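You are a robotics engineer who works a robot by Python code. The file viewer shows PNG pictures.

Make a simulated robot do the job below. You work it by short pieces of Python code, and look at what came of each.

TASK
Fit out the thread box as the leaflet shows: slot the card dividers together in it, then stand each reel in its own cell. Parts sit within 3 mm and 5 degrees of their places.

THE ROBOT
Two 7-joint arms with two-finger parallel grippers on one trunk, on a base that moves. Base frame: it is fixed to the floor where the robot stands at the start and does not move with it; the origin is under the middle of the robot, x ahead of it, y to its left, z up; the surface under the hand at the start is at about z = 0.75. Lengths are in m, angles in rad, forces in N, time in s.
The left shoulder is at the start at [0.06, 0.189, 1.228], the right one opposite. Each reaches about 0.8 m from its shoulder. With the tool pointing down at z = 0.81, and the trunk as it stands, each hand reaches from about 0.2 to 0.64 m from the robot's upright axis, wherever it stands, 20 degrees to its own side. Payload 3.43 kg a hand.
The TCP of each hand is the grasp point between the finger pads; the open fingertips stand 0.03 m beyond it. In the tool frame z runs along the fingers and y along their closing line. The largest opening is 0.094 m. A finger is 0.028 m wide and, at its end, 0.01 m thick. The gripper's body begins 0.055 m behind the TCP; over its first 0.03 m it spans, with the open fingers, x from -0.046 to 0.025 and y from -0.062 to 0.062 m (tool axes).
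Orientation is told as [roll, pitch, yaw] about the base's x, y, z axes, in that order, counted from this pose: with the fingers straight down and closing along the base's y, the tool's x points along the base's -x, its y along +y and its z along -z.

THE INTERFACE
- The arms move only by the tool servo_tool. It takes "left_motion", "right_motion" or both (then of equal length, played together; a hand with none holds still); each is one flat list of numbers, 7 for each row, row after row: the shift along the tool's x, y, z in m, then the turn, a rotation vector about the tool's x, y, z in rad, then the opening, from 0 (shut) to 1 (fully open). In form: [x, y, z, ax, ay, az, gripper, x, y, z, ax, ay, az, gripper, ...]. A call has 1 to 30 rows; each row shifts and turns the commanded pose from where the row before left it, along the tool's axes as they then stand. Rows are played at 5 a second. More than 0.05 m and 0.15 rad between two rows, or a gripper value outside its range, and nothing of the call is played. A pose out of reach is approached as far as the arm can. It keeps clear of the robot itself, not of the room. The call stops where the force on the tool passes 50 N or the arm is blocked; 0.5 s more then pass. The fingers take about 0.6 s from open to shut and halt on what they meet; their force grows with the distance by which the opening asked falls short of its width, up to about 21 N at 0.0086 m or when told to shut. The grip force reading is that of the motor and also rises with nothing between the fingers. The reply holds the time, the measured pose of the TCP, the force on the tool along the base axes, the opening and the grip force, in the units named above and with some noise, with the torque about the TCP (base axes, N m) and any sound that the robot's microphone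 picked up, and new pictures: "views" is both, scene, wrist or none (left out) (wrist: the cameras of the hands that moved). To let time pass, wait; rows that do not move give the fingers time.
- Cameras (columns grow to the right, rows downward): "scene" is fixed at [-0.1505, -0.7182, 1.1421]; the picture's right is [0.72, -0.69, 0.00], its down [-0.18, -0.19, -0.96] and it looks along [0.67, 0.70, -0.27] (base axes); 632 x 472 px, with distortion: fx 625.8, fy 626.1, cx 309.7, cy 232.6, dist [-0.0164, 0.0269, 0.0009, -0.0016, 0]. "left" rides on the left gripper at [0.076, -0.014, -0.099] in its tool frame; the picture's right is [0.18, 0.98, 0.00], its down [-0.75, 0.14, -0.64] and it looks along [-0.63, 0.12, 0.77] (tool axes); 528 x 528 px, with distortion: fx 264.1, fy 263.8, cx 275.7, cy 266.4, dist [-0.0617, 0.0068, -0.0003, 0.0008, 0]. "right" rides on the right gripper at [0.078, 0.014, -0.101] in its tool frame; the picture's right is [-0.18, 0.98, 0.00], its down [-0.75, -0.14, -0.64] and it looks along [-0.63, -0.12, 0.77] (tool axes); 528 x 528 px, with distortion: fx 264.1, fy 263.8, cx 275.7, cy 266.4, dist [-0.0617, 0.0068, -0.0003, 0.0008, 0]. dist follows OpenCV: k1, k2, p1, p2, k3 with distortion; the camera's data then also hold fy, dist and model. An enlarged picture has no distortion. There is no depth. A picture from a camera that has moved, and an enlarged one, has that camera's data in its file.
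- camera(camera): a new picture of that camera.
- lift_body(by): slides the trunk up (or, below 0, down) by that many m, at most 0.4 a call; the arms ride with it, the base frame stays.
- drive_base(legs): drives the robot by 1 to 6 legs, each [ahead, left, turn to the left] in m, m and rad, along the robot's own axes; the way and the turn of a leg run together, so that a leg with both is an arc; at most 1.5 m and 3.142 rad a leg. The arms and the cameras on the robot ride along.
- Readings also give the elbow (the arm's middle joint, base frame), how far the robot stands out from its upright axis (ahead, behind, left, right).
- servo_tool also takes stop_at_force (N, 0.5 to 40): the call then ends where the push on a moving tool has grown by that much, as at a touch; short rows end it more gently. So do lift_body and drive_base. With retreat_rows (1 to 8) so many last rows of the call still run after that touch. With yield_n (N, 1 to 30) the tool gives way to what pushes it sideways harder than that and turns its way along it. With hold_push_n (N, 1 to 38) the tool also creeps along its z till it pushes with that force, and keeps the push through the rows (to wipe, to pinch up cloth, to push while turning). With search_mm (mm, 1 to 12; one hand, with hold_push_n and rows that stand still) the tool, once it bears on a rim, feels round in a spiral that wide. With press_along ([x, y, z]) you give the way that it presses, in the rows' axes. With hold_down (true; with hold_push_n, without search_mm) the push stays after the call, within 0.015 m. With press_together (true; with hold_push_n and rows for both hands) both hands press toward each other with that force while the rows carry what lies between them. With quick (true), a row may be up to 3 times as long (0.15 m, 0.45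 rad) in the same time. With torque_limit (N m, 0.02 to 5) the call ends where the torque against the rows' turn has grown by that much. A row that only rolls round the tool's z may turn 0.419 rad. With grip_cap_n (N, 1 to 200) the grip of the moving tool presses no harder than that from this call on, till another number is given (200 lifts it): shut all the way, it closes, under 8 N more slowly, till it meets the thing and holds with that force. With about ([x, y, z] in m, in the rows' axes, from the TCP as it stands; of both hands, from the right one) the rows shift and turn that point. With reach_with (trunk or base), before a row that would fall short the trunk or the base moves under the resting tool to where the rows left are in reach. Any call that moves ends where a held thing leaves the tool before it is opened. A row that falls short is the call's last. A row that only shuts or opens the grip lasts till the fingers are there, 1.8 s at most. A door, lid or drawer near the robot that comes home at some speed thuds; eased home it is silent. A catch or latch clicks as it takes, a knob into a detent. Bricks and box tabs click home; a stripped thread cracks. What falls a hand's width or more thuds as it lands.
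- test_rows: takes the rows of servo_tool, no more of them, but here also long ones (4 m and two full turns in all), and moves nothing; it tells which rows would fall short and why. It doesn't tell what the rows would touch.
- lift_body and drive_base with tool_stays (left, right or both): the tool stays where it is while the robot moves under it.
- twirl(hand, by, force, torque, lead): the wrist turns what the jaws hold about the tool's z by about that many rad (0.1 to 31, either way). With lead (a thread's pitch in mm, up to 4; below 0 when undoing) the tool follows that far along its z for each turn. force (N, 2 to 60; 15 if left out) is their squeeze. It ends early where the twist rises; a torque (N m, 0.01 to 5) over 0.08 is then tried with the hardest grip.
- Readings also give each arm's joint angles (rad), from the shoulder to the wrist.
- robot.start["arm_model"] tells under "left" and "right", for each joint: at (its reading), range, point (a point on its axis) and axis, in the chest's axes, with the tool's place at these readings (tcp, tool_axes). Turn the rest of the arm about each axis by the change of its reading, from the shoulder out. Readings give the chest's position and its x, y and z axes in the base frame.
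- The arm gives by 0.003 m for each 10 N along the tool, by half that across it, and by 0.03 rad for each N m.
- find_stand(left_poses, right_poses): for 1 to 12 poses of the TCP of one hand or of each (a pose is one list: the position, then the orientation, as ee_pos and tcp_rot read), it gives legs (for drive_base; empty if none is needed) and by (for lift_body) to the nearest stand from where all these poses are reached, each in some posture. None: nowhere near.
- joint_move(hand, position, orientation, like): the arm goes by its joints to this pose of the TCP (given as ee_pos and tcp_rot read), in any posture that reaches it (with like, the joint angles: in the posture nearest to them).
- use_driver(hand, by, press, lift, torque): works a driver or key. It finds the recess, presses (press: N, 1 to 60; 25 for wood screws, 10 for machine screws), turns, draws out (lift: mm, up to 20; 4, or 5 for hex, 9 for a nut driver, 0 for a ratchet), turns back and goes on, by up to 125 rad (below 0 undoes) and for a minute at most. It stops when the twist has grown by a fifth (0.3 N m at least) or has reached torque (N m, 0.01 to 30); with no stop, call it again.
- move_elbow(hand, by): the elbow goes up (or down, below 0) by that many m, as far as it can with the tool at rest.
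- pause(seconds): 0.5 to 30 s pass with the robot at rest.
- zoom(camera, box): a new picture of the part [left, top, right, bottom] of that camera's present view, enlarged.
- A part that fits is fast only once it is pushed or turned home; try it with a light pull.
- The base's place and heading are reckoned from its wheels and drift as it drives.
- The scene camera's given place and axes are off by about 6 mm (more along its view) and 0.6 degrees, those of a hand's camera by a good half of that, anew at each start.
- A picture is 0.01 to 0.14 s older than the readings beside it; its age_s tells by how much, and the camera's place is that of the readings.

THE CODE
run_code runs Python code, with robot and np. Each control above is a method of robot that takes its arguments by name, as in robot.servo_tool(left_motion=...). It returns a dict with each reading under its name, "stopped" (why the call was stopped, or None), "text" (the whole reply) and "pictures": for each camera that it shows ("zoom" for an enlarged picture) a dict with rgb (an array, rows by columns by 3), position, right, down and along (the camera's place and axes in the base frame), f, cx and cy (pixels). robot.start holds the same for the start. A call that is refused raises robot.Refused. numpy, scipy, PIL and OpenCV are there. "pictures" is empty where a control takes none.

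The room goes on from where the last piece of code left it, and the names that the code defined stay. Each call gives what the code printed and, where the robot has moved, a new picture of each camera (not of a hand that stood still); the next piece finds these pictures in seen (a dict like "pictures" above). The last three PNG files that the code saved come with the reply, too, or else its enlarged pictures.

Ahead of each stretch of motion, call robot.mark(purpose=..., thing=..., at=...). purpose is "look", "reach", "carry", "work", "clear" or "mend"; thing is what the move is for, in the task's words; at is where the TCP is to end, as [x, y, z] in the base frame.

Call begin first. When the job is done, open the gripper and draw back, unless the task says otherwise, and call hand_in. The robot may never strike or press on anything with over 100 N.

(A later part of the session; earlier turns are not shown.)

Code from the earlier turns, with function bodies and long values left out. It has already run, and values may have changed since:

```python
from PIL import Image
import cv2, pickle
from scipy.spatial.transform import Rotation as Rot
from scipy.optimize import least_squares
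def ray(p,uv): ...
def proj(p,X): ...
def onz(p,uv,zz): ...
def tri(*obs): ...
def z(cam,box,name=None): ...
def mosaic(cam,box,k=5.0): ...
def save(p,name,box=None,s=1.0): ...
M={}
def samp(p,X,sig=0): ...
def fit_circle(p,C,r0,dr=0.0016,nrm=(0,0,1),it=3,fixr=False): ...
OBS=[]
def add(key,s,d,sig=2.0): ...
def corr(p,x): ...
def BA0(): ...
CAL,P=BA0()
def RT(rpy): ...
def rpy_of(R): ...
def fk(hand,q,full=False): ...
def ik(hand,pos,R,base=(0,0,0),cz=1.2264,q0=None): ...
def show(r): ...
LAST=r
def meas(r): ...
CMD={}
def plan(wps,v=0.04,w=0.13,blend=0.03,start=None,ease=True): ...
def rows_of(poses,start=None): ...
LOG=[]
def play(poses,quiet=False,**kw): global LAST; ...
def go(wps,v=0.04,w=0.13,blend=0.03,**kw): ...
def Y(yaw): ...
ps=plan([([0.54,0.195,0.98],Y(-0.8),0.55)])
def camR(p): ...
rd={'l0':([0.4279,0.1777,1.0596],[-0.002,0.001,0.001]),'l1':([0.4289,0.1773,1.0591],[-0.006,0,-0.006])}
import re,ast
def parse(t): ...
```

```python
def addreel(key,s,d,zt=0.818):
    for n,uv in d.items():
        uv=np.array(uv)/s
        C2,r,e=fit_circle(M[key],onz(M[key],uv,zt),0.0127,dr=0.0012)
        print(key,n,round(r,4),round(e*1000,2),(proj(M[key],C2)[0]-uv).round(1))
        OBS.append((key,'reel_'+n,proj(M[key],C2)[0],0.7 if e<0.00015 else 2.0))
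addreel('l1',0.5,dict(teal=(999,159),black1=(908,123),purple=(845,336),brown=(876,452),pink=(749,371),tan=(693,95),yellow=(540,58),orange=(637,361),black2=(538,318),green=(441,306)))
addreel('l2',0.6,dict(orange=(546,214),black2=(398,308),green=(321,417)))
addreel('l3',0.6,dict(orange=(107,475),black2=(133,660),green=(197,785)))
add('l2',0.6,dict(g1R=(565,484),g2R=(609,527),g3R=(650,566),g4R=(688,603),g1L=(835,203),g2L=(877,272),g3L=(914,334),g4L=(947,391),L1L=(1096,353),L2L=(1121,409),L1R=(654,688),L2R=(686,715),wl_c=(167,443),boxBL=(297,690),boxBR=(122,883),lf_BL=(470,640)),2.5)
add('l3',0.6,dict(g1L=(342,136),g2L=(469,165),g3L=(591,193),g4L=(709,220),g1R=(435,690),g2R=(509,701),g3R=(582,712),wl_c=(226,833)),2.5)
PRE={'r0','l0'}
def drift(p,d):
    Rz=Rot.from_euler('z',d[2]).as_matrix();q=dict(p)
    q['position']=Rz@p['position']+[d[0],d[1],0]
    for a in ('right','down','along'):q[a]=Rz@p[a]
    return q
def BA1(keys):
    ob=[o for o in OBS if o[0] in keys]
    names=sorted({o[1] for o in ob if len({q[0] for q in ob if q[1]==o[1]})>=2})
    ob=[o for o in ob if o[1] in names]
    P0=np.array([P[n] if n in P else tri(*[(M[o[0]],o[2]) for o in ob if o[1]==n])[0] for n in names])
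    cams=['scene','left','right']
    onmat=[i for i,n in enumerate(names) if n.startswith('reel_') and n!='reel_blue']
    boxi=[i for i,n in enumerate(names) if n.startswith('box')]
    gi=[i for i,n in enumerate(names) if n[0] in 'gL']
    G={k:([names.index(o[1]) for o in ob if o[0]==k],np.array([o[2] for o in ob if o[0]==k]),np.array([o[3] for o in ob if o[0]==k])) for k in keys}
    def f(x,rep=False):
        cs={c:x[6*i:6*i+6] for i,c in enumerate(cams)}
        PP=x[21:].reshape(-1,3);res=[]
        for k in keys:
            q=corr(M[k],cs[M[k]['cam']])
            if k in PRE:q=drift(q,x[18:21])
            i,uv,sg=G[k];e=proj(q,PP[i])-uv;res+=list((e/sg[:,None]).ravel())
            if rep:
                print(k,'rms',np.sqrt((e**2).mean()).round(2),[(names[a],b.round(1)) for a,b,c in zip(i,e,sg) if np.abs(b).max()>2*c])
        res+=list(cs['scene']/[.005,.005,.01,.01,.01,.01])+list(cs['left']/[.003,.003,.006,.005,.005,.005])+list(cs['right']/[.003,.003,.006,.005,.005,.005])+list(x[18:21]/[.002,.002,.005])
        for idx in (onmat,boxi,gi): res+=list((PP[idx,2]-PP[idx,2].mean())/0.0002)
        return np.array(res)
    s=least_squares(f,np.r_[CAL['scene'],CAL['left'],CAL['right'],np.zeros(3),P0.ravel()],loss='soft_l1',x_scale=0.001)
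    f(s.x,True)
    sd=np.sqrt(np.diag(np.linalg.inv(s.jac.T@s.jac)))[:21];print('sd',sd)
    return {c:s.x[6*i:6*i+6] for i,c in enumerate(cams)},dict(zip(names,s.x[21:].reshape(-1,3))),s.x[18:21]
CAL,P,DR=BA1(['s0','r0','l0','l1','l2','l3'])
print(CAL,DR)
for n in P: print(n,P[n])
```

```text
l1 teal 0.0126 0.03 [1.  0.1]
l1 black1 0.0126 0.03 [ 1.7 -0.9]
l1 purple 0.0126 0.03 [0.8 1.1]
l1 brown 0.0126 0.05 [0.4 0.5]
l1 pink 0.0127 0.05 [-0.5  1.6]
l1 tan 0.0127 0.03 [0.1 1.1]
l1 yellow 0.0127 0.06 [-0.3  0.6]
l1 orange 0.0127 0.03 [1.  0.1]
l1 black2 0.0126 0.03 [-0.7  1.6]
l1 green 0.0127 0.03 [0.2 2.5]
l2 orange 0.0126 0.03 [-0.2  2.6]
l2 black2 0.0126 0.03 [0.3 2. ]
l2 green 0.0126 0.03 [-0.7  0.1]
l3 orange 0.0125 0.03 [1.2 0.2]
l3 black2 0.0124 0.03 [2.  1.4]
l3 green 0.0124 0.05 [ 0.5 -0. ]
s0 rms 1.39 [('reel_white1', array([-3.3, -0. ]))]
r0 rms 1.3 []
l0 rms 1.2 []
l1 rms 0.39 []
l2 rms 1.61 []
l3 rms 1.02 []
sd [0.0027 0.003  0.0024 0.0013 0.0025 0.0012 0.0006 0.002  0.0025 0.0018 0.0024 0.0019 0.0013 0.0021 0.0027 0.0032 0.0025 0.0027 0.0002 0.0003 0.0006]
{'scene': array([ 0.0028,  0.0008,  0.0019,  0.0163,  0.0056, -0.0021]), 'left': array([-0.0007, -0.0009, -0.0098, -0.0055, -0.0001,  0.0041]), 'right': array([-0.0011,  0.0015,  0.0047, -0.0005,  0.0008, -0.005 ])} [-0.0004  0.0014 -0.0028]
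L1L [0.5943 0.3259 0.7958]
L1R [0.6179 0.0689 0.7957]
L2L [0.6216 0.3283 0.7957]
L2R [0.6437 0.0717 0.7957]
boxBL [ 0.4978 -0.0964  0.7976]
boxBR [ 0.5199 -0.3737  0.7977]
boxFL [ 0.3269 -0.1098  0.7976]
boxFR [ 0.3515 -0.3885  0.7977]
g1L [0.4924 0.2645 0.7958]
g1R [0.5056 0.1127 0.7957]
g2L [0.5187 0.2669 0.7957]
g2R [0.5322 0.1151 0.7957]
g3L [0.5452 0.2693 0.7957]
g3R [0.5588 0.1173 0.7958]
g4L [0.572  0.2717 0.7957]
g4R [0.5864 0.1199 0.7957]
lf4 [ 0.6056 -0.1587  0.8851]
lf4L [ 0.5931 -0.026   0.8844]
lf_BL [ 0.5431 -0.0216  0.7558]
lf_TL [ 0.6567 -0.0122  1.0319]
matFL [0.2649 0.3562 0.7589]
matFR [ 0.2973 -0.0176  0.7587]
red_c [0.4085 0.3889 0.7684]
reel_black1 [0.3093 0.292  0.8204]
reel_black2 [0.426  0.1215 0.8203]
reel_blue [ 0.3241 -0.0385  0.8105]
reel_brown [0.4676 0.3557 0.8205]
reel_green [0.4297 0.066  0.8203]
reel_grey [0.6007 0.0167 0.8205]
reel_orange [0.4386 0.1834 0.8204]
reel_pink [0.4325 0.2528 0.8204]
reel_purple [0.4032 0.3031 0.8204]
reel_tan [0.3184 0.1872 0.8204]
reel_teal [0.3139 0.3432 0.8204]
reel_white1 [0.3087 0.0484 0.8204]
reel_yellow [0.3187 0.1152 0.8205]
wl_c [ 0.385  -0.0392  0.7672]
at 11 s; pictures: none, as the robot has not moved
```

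```python
Rm=Rot.from_rotvec([[-0.5802,-0.4821,1.3256],[-0.5808,-0.4815,1.3256],[-0.5794,-0.4835,1.3254],[-0.5805,-0.4803,1.3225]]).mean().as_matrix()
tm=np.array([0.0757,-0.0142,-0.0994])
def tcp_of(p):
    R=camR(p)@Rm.T;return p['position']-R@tm,R
def C(p):
    if isinstance(p,str):p=M[p]
    return corr(p,CAL[p['cam']])
def draw(p,polys,name,box=None,s=1.0,col=(255,0,0),dots=()):
    im=p['rgb'];off=np.zeros(2)
    if box is not None:
        box=[max(0,int(b)) for b in box];im=im[box[1]:box[3],box[0]:box[2]];off=np.array(box[:2])
    im=cv2.resize(im,None,fx=s,fy=s,interpolation=cv2.INTER_CUBIC if s>1 else cv2.INTER_AREA).copy()
    for X in polys:
        X=np.array(X)
        if ((X-p['position'])@p['along']).min()<0.01: continue
        uv=(proj(p,X)-off+0.5)*s-0.5
        cv2.polylines(im,[np.round(uv*16).astype(np.int32)],False,col,1,cv2.LINE_AA,4)
    for X in dots:
        uv=(proj(p,X)[0]-off+0.5)*s-0.5;cv2.circle(im,tuple(np.round(uv*16).astype(int)),32,(0,255,0),-1,cv2.LINE_AA,4)
    if name: Image.fromarray(im).save(name)
    return im
def boxlines(c,R,h):
    c=np.array(c);S=np.array([[a,b,d] for a in(-1,1) for b in(-1,1) for d in(-1,1)]);V=c+(S*h)@R.T
    return [V[[i,j]] for i in range(8) for j in range(i) if np.abs(S[i]-S[j]).sum()==2]
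def fingers(p,R,gap):
    out=[]
    for s in(-1,1): out+=boxlines(p+R@[0,s*(gap/2+0.005),0.015],R,[0.014,0.005,0.015])
    return out
ims=[]
for k,gap in (('l0',0.0939),('l2',0.0521),('l3',0.0176)):
    p,R=tcp_of(M[k]);ims.append(draw(C(k),fingers(p,R,gap),None,box=[700,880,1800,1280],s=1.2))
Image.fromarray(np.vstack(ims)).save('a.png')
p,R=tcp_of(M['l3']);draw(C('s3'),fingers(p,R,0.0176),'b.png',box=[200,520,400,680],s=4)
p,R=tcp_of(M['l0']);pr,Rr=np.array([0.3255,-0.1264,1.1003]),RT([-0.002,0.001,-0.001]);draw(C('s0h'),fingers(p,R,0.0939)+fingers(pr,Rr,0.0939),'c.png',box=[200,480,960,745],s=1.8)
```

```text
at 11 s; pictures: a.png, b.png, c.png
```

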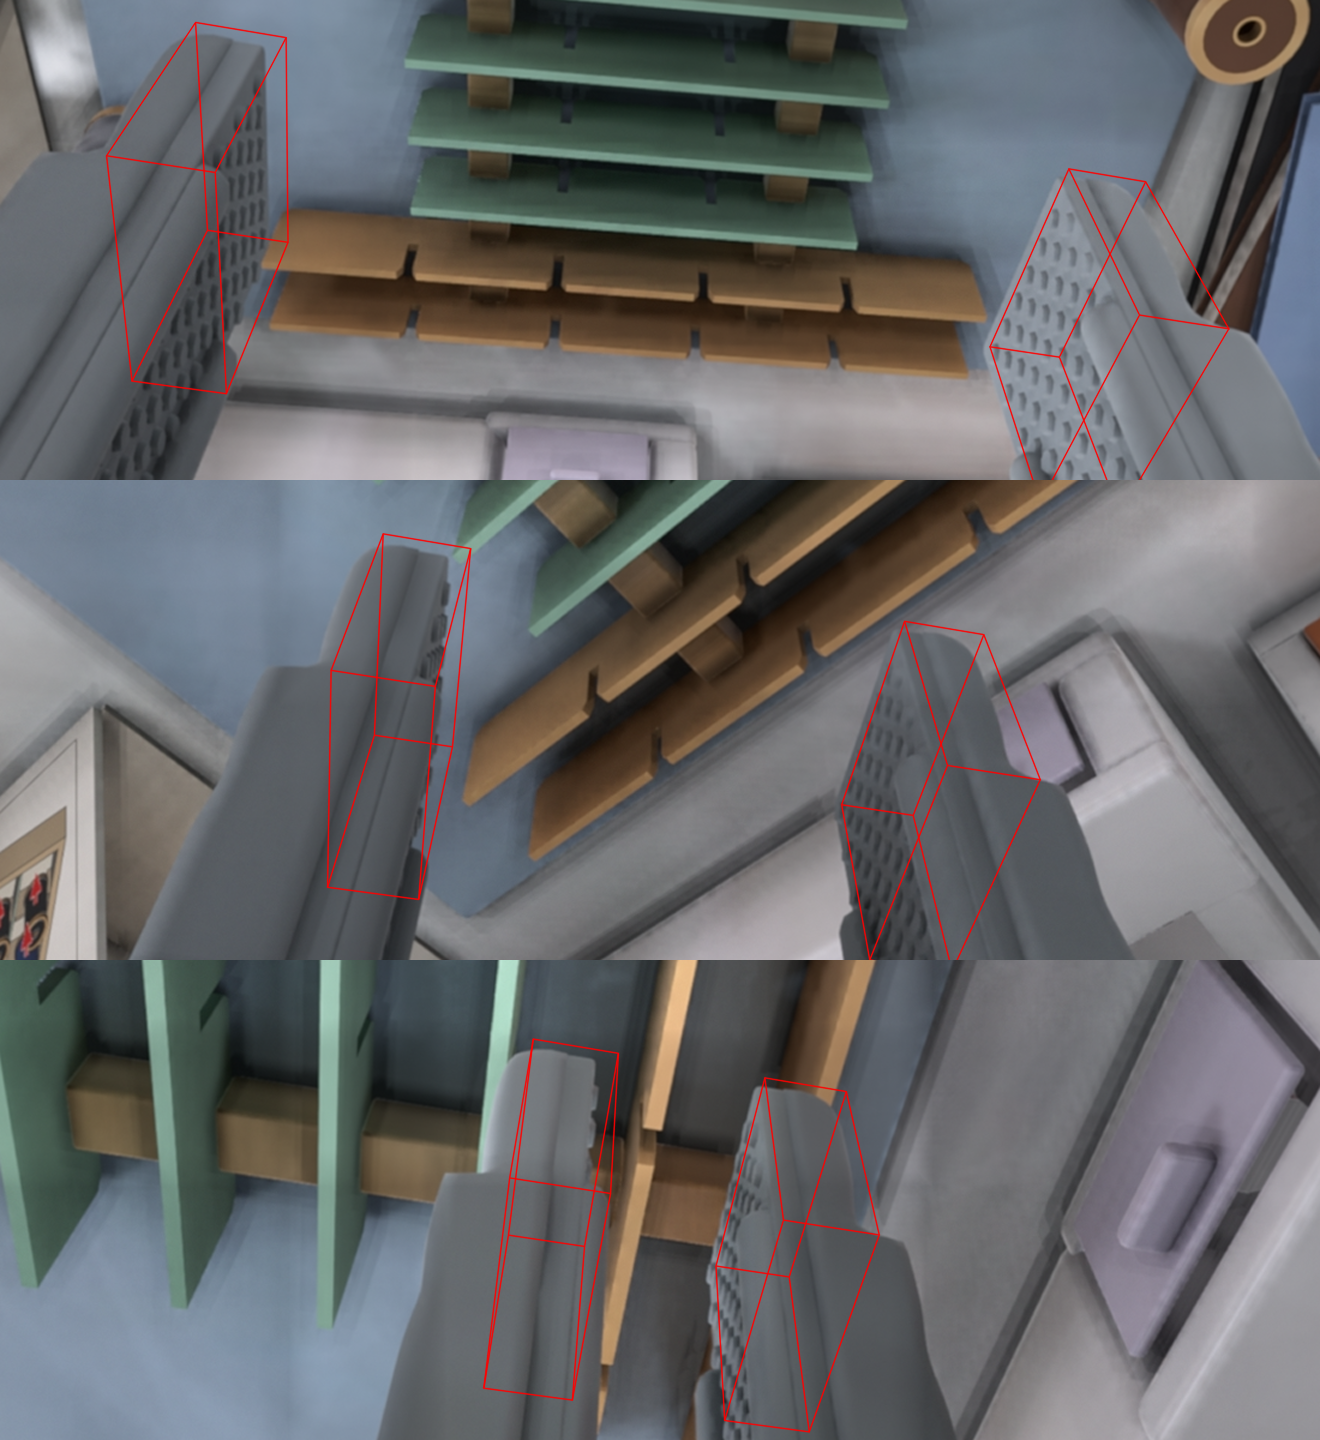

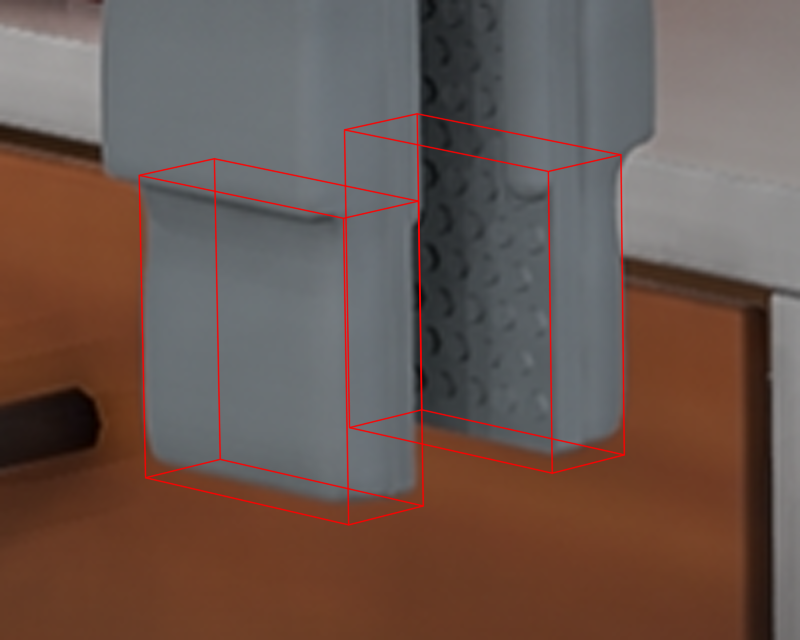

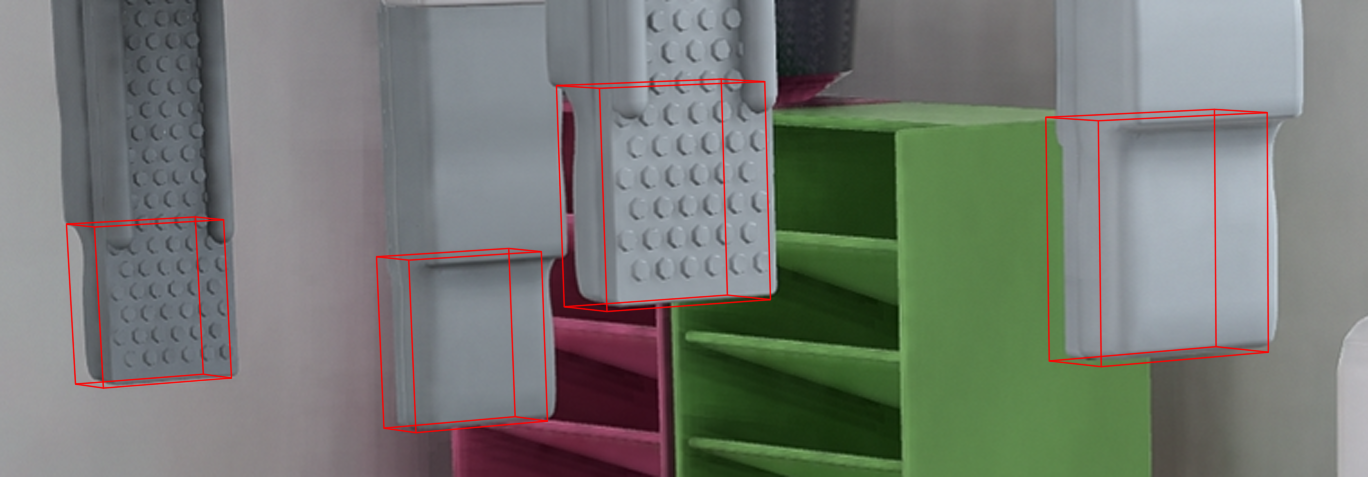

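```python
def crops(p,pts,name,half=30,s=5,cols=4):
    ims=[]
    for (u,v) in pts:
        u,v=int(round(u)),int(round(v))
        im=cv2.getRectSubPix(p['rgb'],(2*half+1,2*half+1),(float(u),float(v)))
        im=cv2.resize(im,None,fx=s,fy=s,interpolation=cv2.INTER_CUBIC).astype(np.float32)
        lo,hi=np.percentile(im,[0.5,99.5]);im=np.clip((im-lo)/(hi-lo+1e-6)*255,0,255).astype(np.uint8).copy()
        c=int(half*s+s//2)
        for d in range(-half,half+1,10):
            cv2.line(im,(c+d*s,0),(c+d*s,8),(255,0,0),1);cv2.line(im,(0,c+d*s),(8,c+d*s),(255,0,0),1)
        cv2.drawMarker(im,(c,c),(255,0,0),cv2.MARKER_CROSS,14,1)
        cv2.putText(im,f'{u},{v}',(12,24),0,0.5,(255,255,0),1,cv2.LINE_AA);ims.append(im)
    while len(ims)%cols: ims.append(ims[0]*0)
    out=np.vstack([np.hstack(ims[i:i+cols]) for i in range(0,len(ims),cols)])
    if name: Image.fromarray(out).save(name)
    return out
crops(M['l0'],np.array([(418,853),(588,872),(963,911),(1103,927),(383,791),(1130,878),(535,547),(960,618)])/0.6,'a.png',half=40,s=4)
crops(M['l3'],np.array([(705,575),(808,594),(640,636),(868,667),(592,793),(926,832),(675,800),(848,824)])/0.6,'b.png',half=40,s=4)
```

```text
at 11 s; pictures: a.png, b.png
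```

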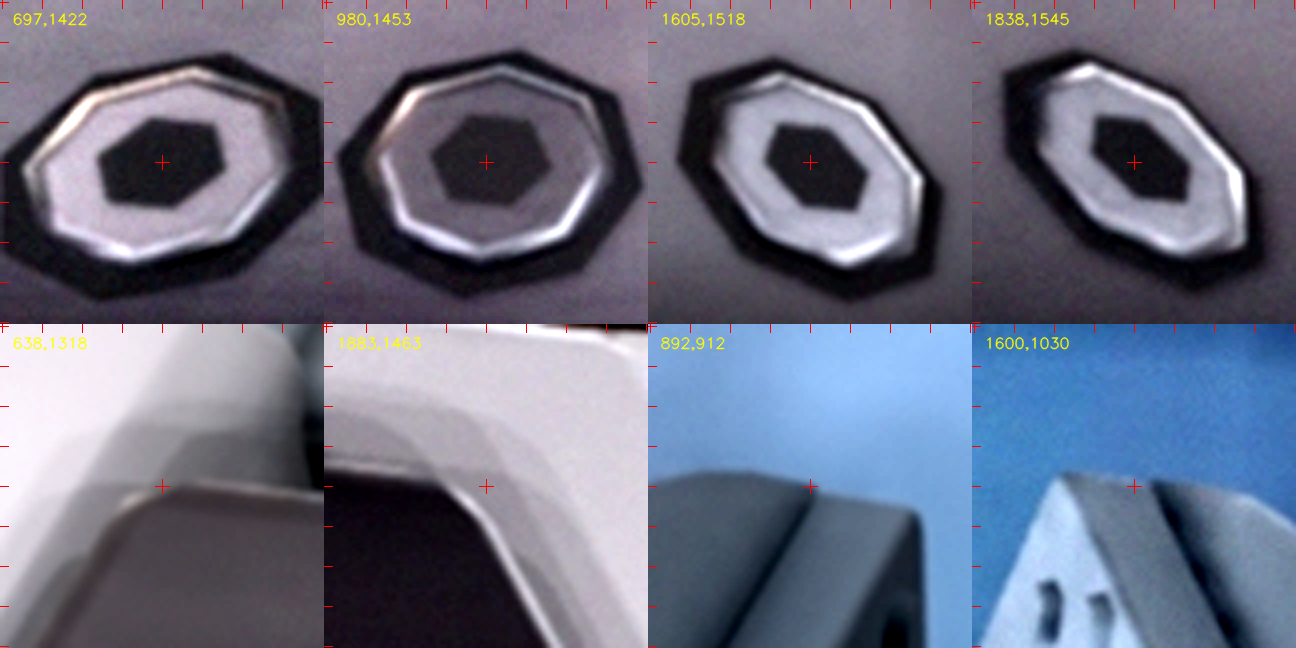

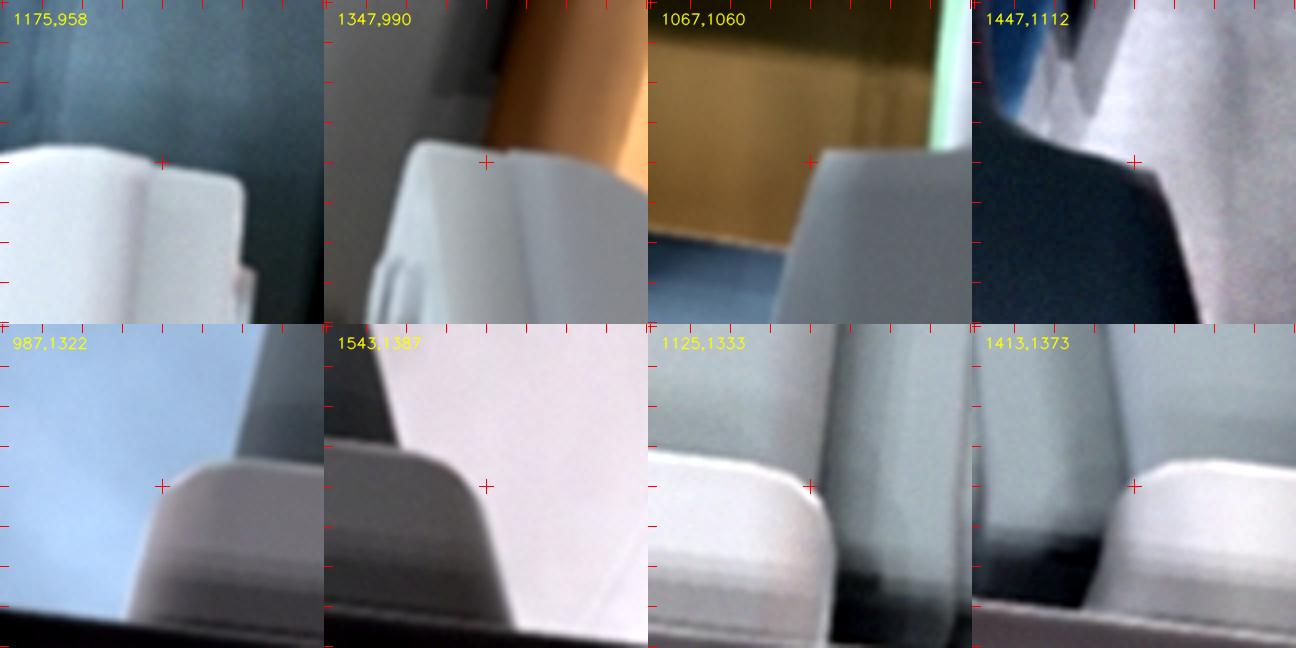

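```python
# tool-frame points: (picture, name, side, half gap, uv)
TOBS=[('l0','b1',-1,0,(697,1422)),('l0','b2',-1,0,(981.2,1452.5)),('l0','b2',1,0,(1606.3,1519.3)),('l0','b1',1,0,(1839.5,1544.2)),
('l0','seam',-1,0.04695,(893.5,911.5)),('l0','seam',1,0.04695,(1605,1029)),('l3','seam',-1,0.0088,(1172.5,958.5)),('l3','seam',1,0.0088,(1351.5,987.5)),
('l0','pad',-1,0.04695,(919.5,917.5)),('l0','pad',1,0.04695,(1582.5,1026)),('l3','pad',-1,0.0088,(1195.5,962)),('l3','pad',1,0.0088,(1329.5,984.5)),
('l3','step',-1,0.0088,(1070.5,1057)),('l3','step',1,0.0088,(1452.5,1114.5))]
TP={'b1':([0.0255,0.05,-0.068],[0.001,0.01,0.01]),'b2':([0.0255,0.028,-0.068],[0.001,0.01,0.01]),'seam':([0.0135,0.004,0.029],[0.001,0.003,0.001]),'pad':([0.0135,0.0005,0.029],[0.001,0.001,0.001]),'step':([0.0135,0.016,0.002],[0.002,0.004,0.004])}
def BA2(keys,sp=0.00015,sr=0.0004):
    ob=[o for o in OBS if o[0] in keys]
    names=sorted({o[1] for o in ob if len({q[0] for q in ob if q[1]==o[1]})>=2})
    ob=[o for o in ob if o[1] in names]
    P0=np.array([P[n] if n in P else tri(*[(C(o[0]),o[2]) for o in ob if o[1]==n])[0] for n in names])
    cams=['scene','left','right'];tn=list(TP);lk=[k for k in keys if k[0]=='l']
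    groups=[[i for i,n in enumerate(names) if n.startswith('reel_') and n!='reel_blue'],[i for i,n in enumerate(names) if n.startswith('box')],[i for i,n in enumerate(names) if n[0] in 'gL']]
    G={k:([names.index(o[1]) for o in ob if o[0]==k],np.array([o[2] for o in ob if o[0]==k]),np.array([o[3] for o in ob if o[0]==k])) for k in keys}
    n1=21+3*len(tn);n2=n1+6*len(lk);TC={k:tcp_of(M[k]) for k in {t[0] for t in TOBS}}
    def f(x,rep=False):
        cs={c:x[6*i:6*i+6] for i,c in enumerate(cams)}
        T_=x[21:n1].reshape(-1,3);D=x[n1:n2].reshape(-1,6);PP=x[n2:].reshape(-1,3);res=[]
        for k in keys:
            q=corr(M[k],cs[M[k]['cam']]+(D[lk.index(k)] if k in lk else 0))
            if k in PRE:q=drift(q,x[18:21])
            i,uv,sg=G[k];e=proj(q,PP[i])-uv;res+=list((e/sg[:,None]).ravel())
            if rep: print(k,'rms',np.sqrt((e**2).mean()).round(2),[(names[a],b.round(1)) for a,b,c in zip(i,e,sg) if np.abs(b).max()>2*c])
        qs={k:corr(M[k],cs['left']) for k in TC}
        for k,n,sd,hg,uv in TOBS:
            t=T_[tn.index(n)];p,R=TC[k];e=proj(qs[k],p+R@[t[0],sd*(hg+t[1]),t[2]])[0]-uv;res+=list(e/1.0)
            if rep and np.abs(e).max()>1.2:print(k,n,sd,e)
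        for i,n in enumerate(tn):res+=list((T_[i]-TP[n][0])/TP[n][1])
        res+=list((D/([sp]*3+[sr]*3)).ravel())
        res+=list(cs['scene']/[.005,.005,.01,.01,.01,.01])+list(cs['left']/[.003,.003,.006,.005,.005,.005])+list(cs['right']/[.003,.003,.006,.005,.005,.005])+list(x[18:21]/[.002,.002,.005])
        for idx in groups: res+=list((PP[idx,2]-PP[idx,2].mean())/0.0002)
        if rep: print(dict(zip(tn,T_)));print(D*1000)
        return np.array(res)
    s=least_squares(f,np.r_[CAL['scene'],CAL['left'],CAL['right'],DR,np.ravel([TP[n][0] for n in tn]),np.zeros(6*len(lk)),P0.ravel()],loss='soft_l1',x_scale=0.001)
    f(s.x,True)
    sd=np.sqrt(np.diag(np.linalg.inv(s.jac.T@s.jac)))[:21];print('sd',sd)
    return {c:s.x[6*i:6*i+6] for i,c in enumerate(cams)},dict(zip(names,s.x[n2:].reshape(-1,3))),s.x[18:21]
CAL,P,DR=BA2(['s0','r0','l0','l1','l2','l3'])
print(CAL,DR)
for n in P: print(n,P[n])
```

```text
s0 rms 1.35 [('reel_white1', array([-3.4,  0.1]))]
r0 rms 1.28 []
l0 rms 1.12 []
l1 rms 0.17 []
l2 rms 1.63 []
l3 rms 1.0 []
{'b1': array([ 0.0249,  0.0389, -0.0649]), 'b2': array([ 0.025 ,  0.0213, -0.065 ]), 'seam': array([0.0137, 0.0041, 0.0289]), 'pad': array([0.0134, 0.0008, 0.0293]), 'step': array([ 0.0139,  0.0146, -0.0003])}
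[[ 0.0079  0.076  -0.0994 -0.0074  0.1444  0.1788]
 [-0.0376  0.0089  0.3115 -0.2221 -0.1479 -0.0972]
 [-0.1667  0.0596 -0.0667 -0.0216 -0.0922 -0.3236]
 [-0.0044 -0.5336 -0.002   0.2557 -0.074   0.2888]]
sd [0.0018 0.0016 0.0028 0.0013 0.0016 0.0012 0.0002 0.0007 0.0007 0.002  0.0015 0.0009 0.0013 0.0015 0.0012 0.0032 0.0023 0.0021 0.0004 0.0004 0.0008]
{'scene': array([-0.0016,  0.0007, -0.0022,  0.0159,  0.0099, -0.0011]), 'left': array([ 0.0016, -0.0007, -0.0105, -0.0059, -0.0045,  0.0064]), 'right': array([-0.0007,  0.0009,  0.0025,  0.0005, -0.0019, -0.002 ])} [-0.0001  0.0011 -0.0028]
L1L [0.596  0.3272 0.7948]
L1R [0.6186 0.0688 0.7948]
L2L [0.6234 0.3295 0.7948]
L2R [0.6447 0.0713 0.7948]
boxBL [ 0.497  -0.0968  0.7974]
boxBR [ 0.5177 -0.3754  0.7975]
boxFL [ 0.3253 -0.1096  0.7974]
boxFR [ 0.3488 -0.3894  0.7974]
g1L [0.4933 0.266  0.7949]
g1R [0.506  0.1132 0.7948]
g2L [0.5199 0.2684 0.7948]
g2R [0.5327 0.1154 0.7948]
g3L [0.5466 0.2707 0.7948]
g3R [0.5596 0.1176 0.7948]
g4L [0.5736 0.273  0.7948]
g4R [0.5873 0.1201 0.7948]
lf4 [ 0.6049 -0.1598  0.8851]
lf4L [ 0.5931 -0.0264  0.8842]
lf_BL [ 0.5429 -0.0219  0.7553]
lf_TL [ 0.6571 -0.0127  1.0324]
matFL [0.2653 0.3586 0.758 ]
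matFR [ 0.296  -0.0168  0.7581]
red_c [0.4095 0.3908 0.7676]
reel_black1 [0.3096 0.294  0.8198]
reel_black2 [0.4259 0.1224 0.8198]
reel_blue [ 0.3229 -0.0379  0.8101]
reel_brown [0.4686 0.3571 0.8199]
reel_green [0.4294 0.0666 0.8199]
reel_grey [0.6009 0.0165 0.8199]
reel_orange [0.4388 0.1847 0.8197]
reel_pink [0.433  0.2542 0.8199]
reel_purple [0.4037 0.3048 0.8199]
reel_tan [0.3182 0.1889 0.8199]
reel_teal [0.3144 0.3454 0.8198]
reel_white1 [0.3078 0.0495 0.8199]
reel_yellow [0.3182 0.1167 0.8199]
wl_c [ 0.3841 -0.0388  0.7669]
at 11 s; pictures: none, as the robot has not moved
```

```python
def Rz(a): return Rot.from_euler('z',a).as_matrix()
def ortho(p,c,yaw,hx,hy,res=0.0002,grid=None,ex=None,ey=None):
    """image: columns along -ey (default -y of the yawed frame), rows along -ex"""
    R=Rz(yaw);ex=R[:,0] if ex is None else np.array(ex);ey=R[:,1] if ey is None else np.array(ey)
    a=np.arange(hx,-hx-1e-9,-res);b=np.arange(hy,-hy-1e-9,-res)
    X=np.array(c)+a[:,None,None]*ex+b[None,:,None]*ey
    uv=proj(p,X.reshape(-1,3)).reshape(len(a),len(b),2).astype(np.float32)
    im=cv2.remap(p['rgb'],uv[...,0],uv[...,1],cv2.INTER_CUBIC)
    if grid:
        for ax,val in grid:
            if ax=='x': j=int(round((hx-val)/res));im[j,::4]=(255,0,0)
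            else: j=int(round((hy-val)/res));im[::4,j]=(255,0,0)
    return im
def Cd(k):
    q=C(k);return drift(q,DR) if k in PRE else q
c=[0.6073,0.198,0.7948];g=[('x',0)]+[('y',v) for v in (-0.13,-0.078,-0.026,0.026,0.078,0.13)]
Image.fromarray(np.vstack([ortho(Cd(k),c,0.0872,0.014,0.14,grid=g) for k in ('l3','l2','l1','s0','s3')])).save('a.png')
cb=(P['boxFL']+P['boxBR']+P['boxFR']+P['boxBL'])/4;print(cb)
g=[('x',v) for v in(-0.086,-0.078,-0.026,0.026,0.078,0.086)]+[('y',v) for v in (-0.14,-0.132,0.132,0.14)]
Image.fromarray(ortho(Cd('s0'),cb,0.08,0.095,0.15,grid=g)).save('b.png')
Image.fromarray(ortho(Cd('r0'),cb,0.08,0.095,0.15,grid=g)).save('c.png')
```

```text
[ 0.4222 -0.2428  0.7974]
at 11 s; pictures: a.png, b.png, c.png
```

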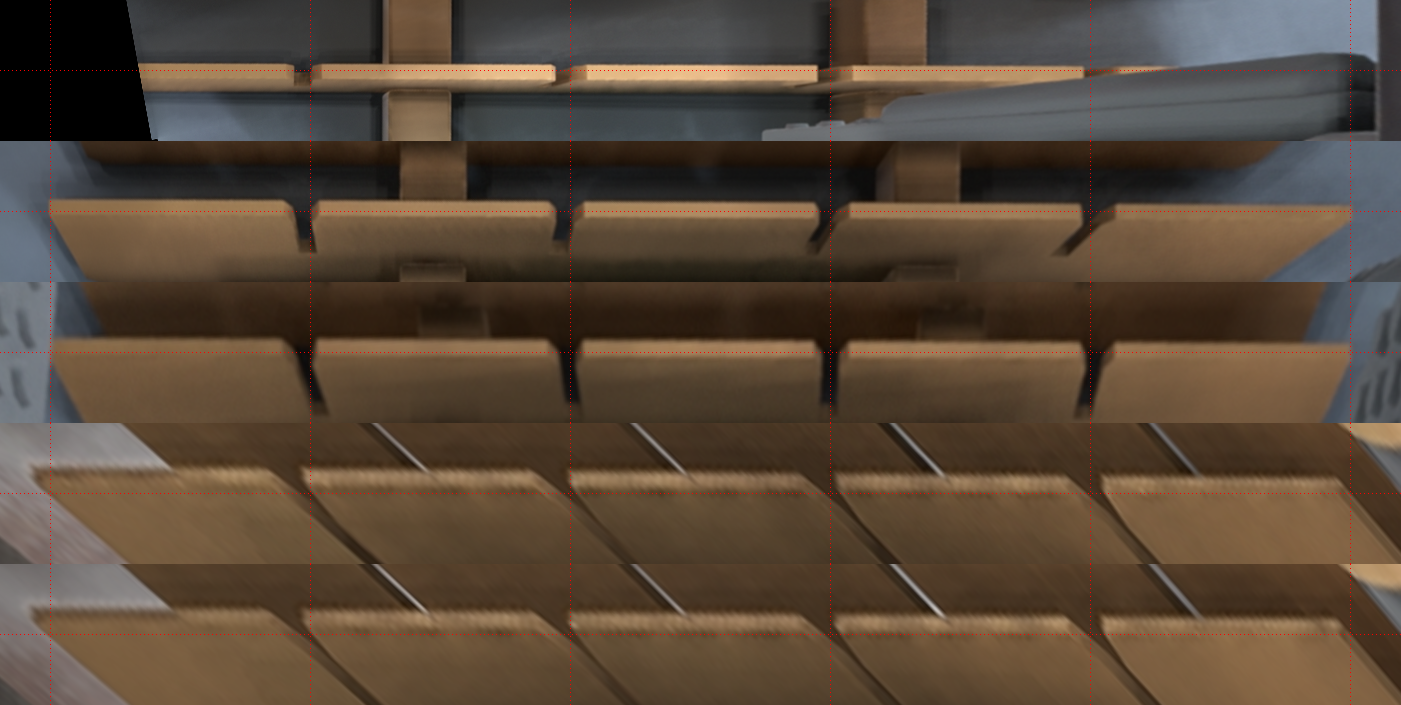

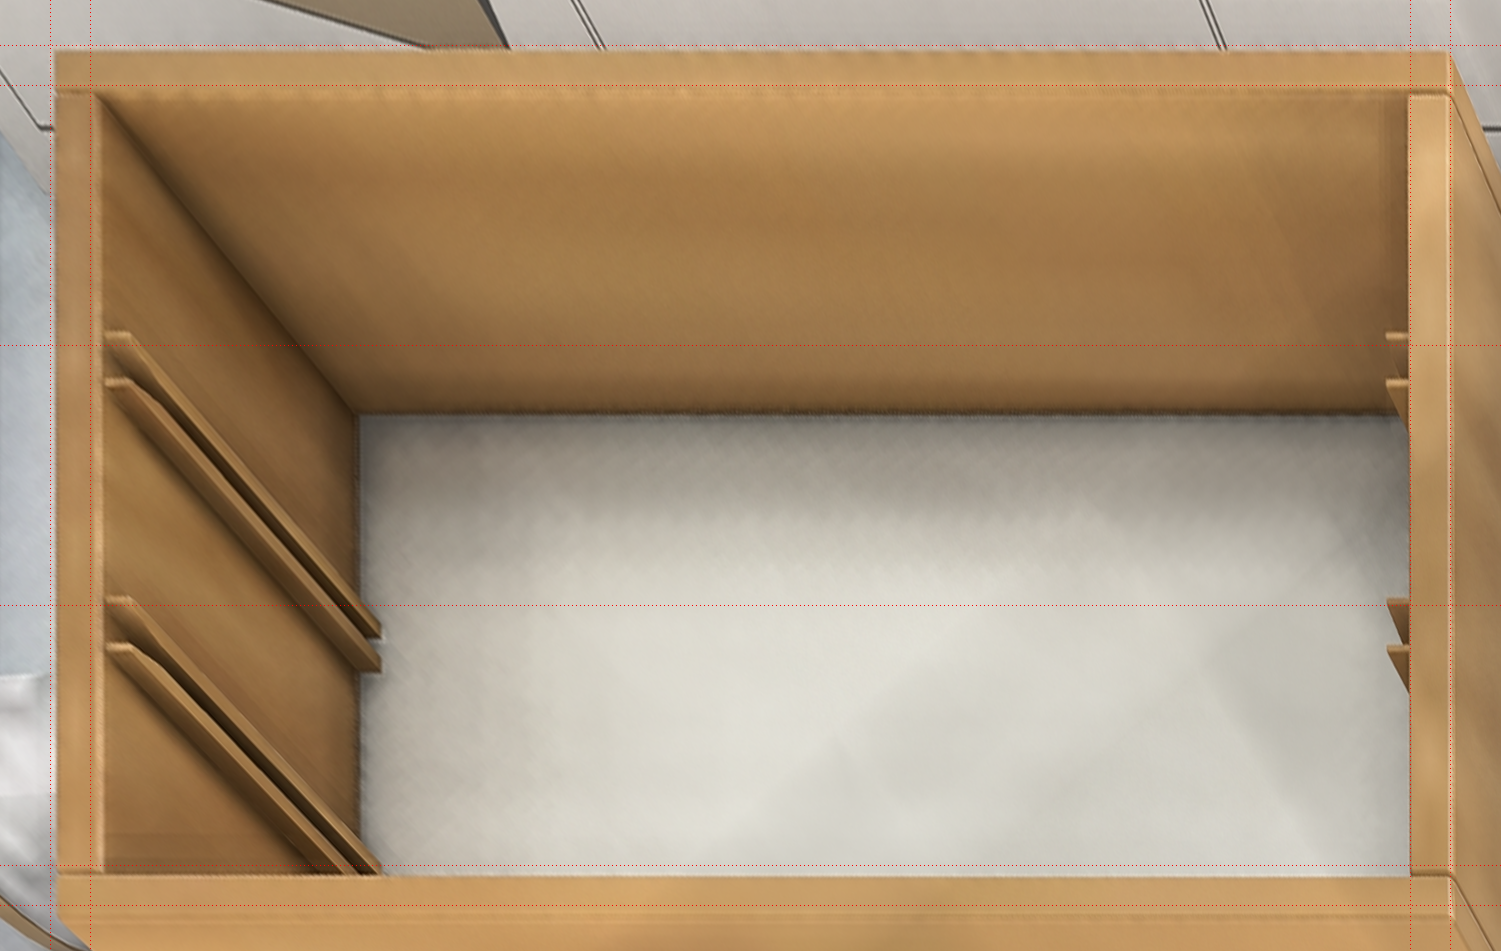

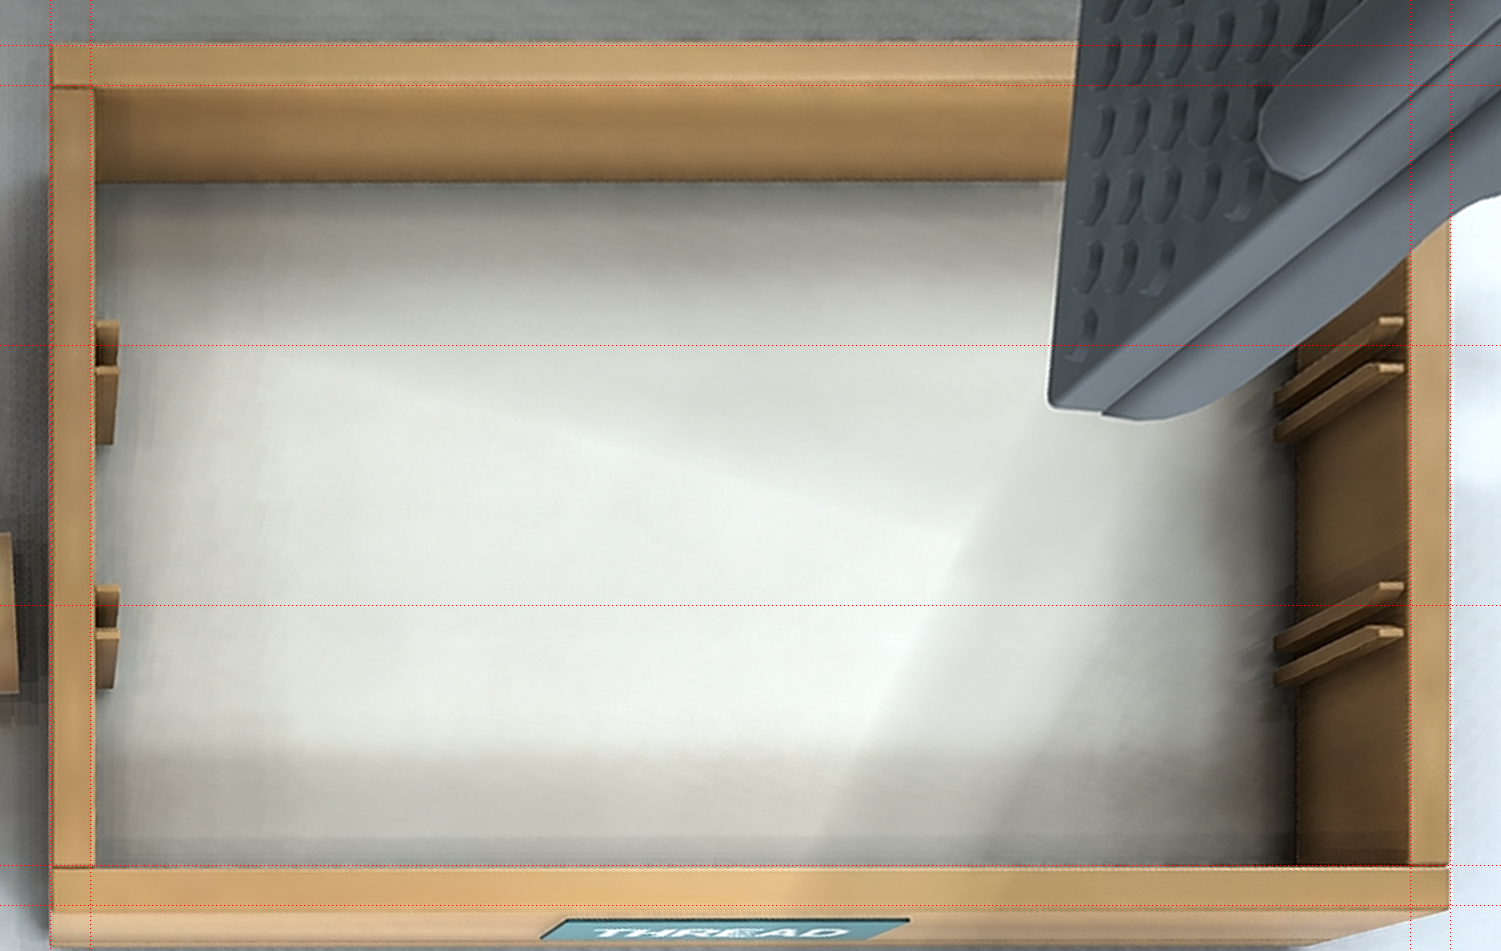

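```python
def now():
    p=robot.camera(camera='left')['pictures']['left'];return tcp_of(p)
def perr(tgt=None):
    p,R=now();tp,tR=(CMD['p'],CMD['R']) if tgt is None else tgt
    print('true pose',p,rpy_of(R),'off mm',((p-tp)*1000).round(2),'mrad',(Rot.from_matrix(R@tR.T).as_rotvec()*1000).round(1));return p,R
for k,i in (('l2',0),('l3',1)):
    p,R=tcp_of(M[k]);print((p-LOG[i][0][0])*1000,Rot.from_matrix(R@LOG[i][0][1].T).as_rotvec()*1000)
CMD['p'],CMD['R']=now()
HY=0.082
tg=np.array([0.6071,0.198,0.806]);tR=Y(HY-np.pi/2)
r=go([(tg+[0,0,0.035],tR,None),(tg,tR,None)],v=0.025,blend=0.01)
perr()
M['l4']=mosaic('left',[130,0,420,300],4);save(M['l4'],'a.png',s=0.7)
a=z('scene',[215,205,315,280],'b.png')
```

```text
[ 1.1423 -1.716   1.4935] [ 1.5861 -1.0176 -4.1835]
[-0.6698 -1.0829  1.8036] [-0.5286  1.7072 -1.422 ]
t 12.4 rows 4 stop None pos [0.6071 0.1981 0.8055] err mm [ 0.   0.1 -0.5] mrad [ 3.  2. -0.] F [0.2, 0.3, -0.4] T [0.0, -0.01, 0.02] gap 0.0176 0.0
    ["left joints allow a turn about the tool's z of: [1.047, -4.712]"]
true pose [0.6066 0.1989 0.8057] [-0.0009  0.0054 -1.4891] off mm [-0.5   0.94 -0.32] mrad [ 5.3  1.4 -0.3]
at 12 s; pictures: scene, left, a.png, b.png
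```

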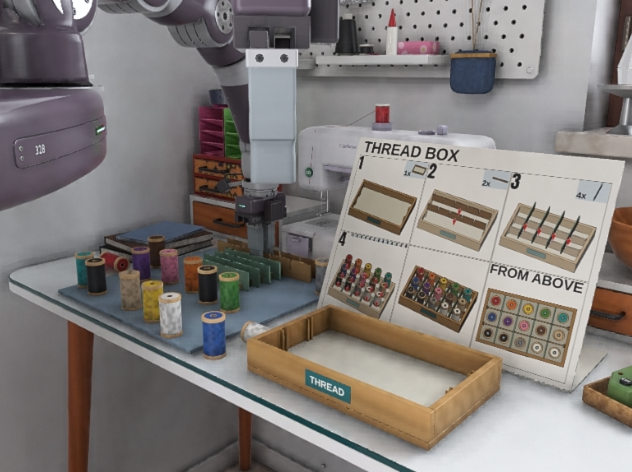

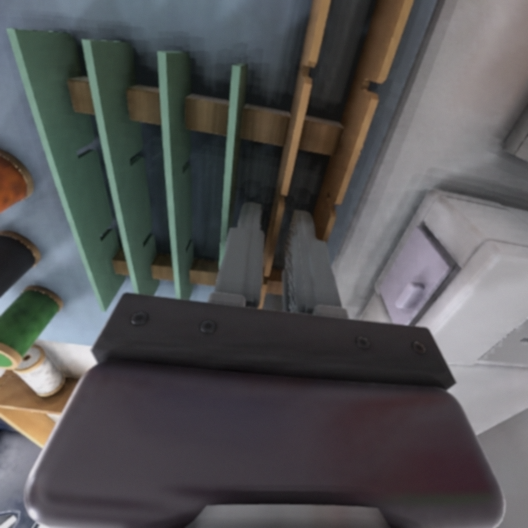

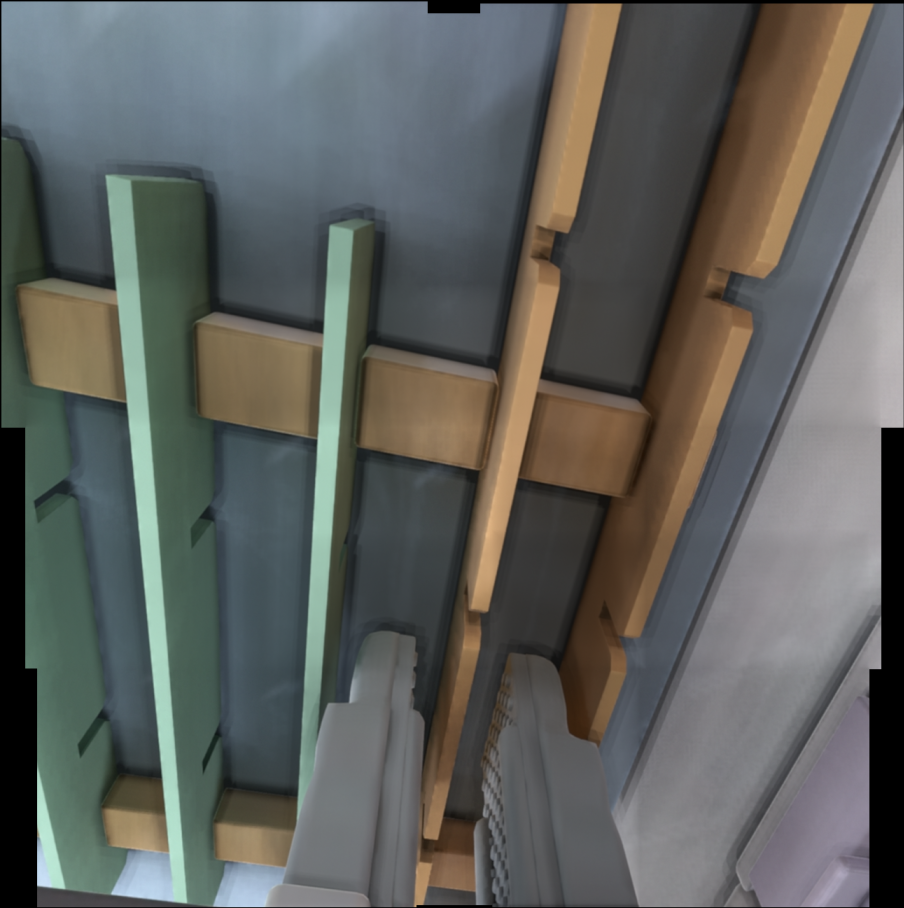

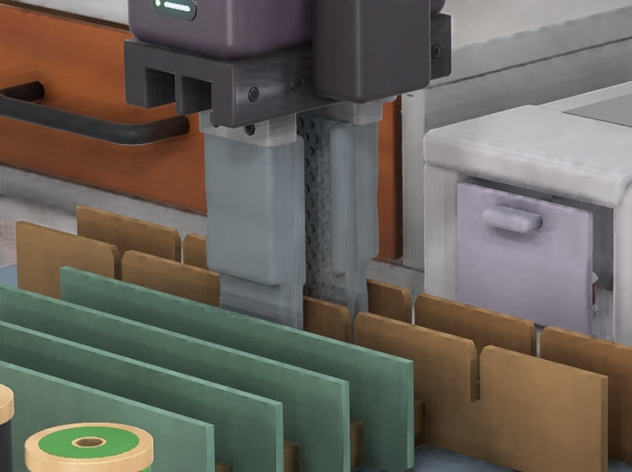

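```python
g=[('x',0)]+[('y',v) for v in (-0.0795,-0.0265,0.0265,0.0795)]
im1=ortho(C('l4'),[0.6071,0.198,0.7958],HY,0.012,0.11,res=0.00015,grid=g)
def grip(g,n=1,**kw): return play([(CMD['p'],CMD['R'],g)]*n,**kw)
r=grip(0.0)
pG,RG=perr()
M['l5']=mosaic('left',[230,0,380,300],4);save(M['l5'],'b.png',s=0.7)
im2=ortho(C('l5'),[0.6071,0.198,0.7958],HY,0.012,0.11,res=0.00015,grid=g)
Image.fromarray(np.vstack([im1,im2])).save('a.png')
```

```text
t 13.1 rows 1 stop None pos [0.6069 0.1979 0.8059] err mm [-0.2 -0.1 -0.1] mrad [-2. -4.  1.] F [0.4, -0.1, -0.2] T [0.01, 0.0, 0.0] gap 0.0021 21.4
    ["left joints allow a turn about the tool's z of: [1.047, -4.712]"]
true pose [0.6058 0.199  0.8055] [ 0.0033 -0.0004 -1.4893] off mm [-1.25  1.   -0.52] mrad [-0.1 -3.4 -0.5]
at 13 s; pictures: scene, left, b.png, a.png
```

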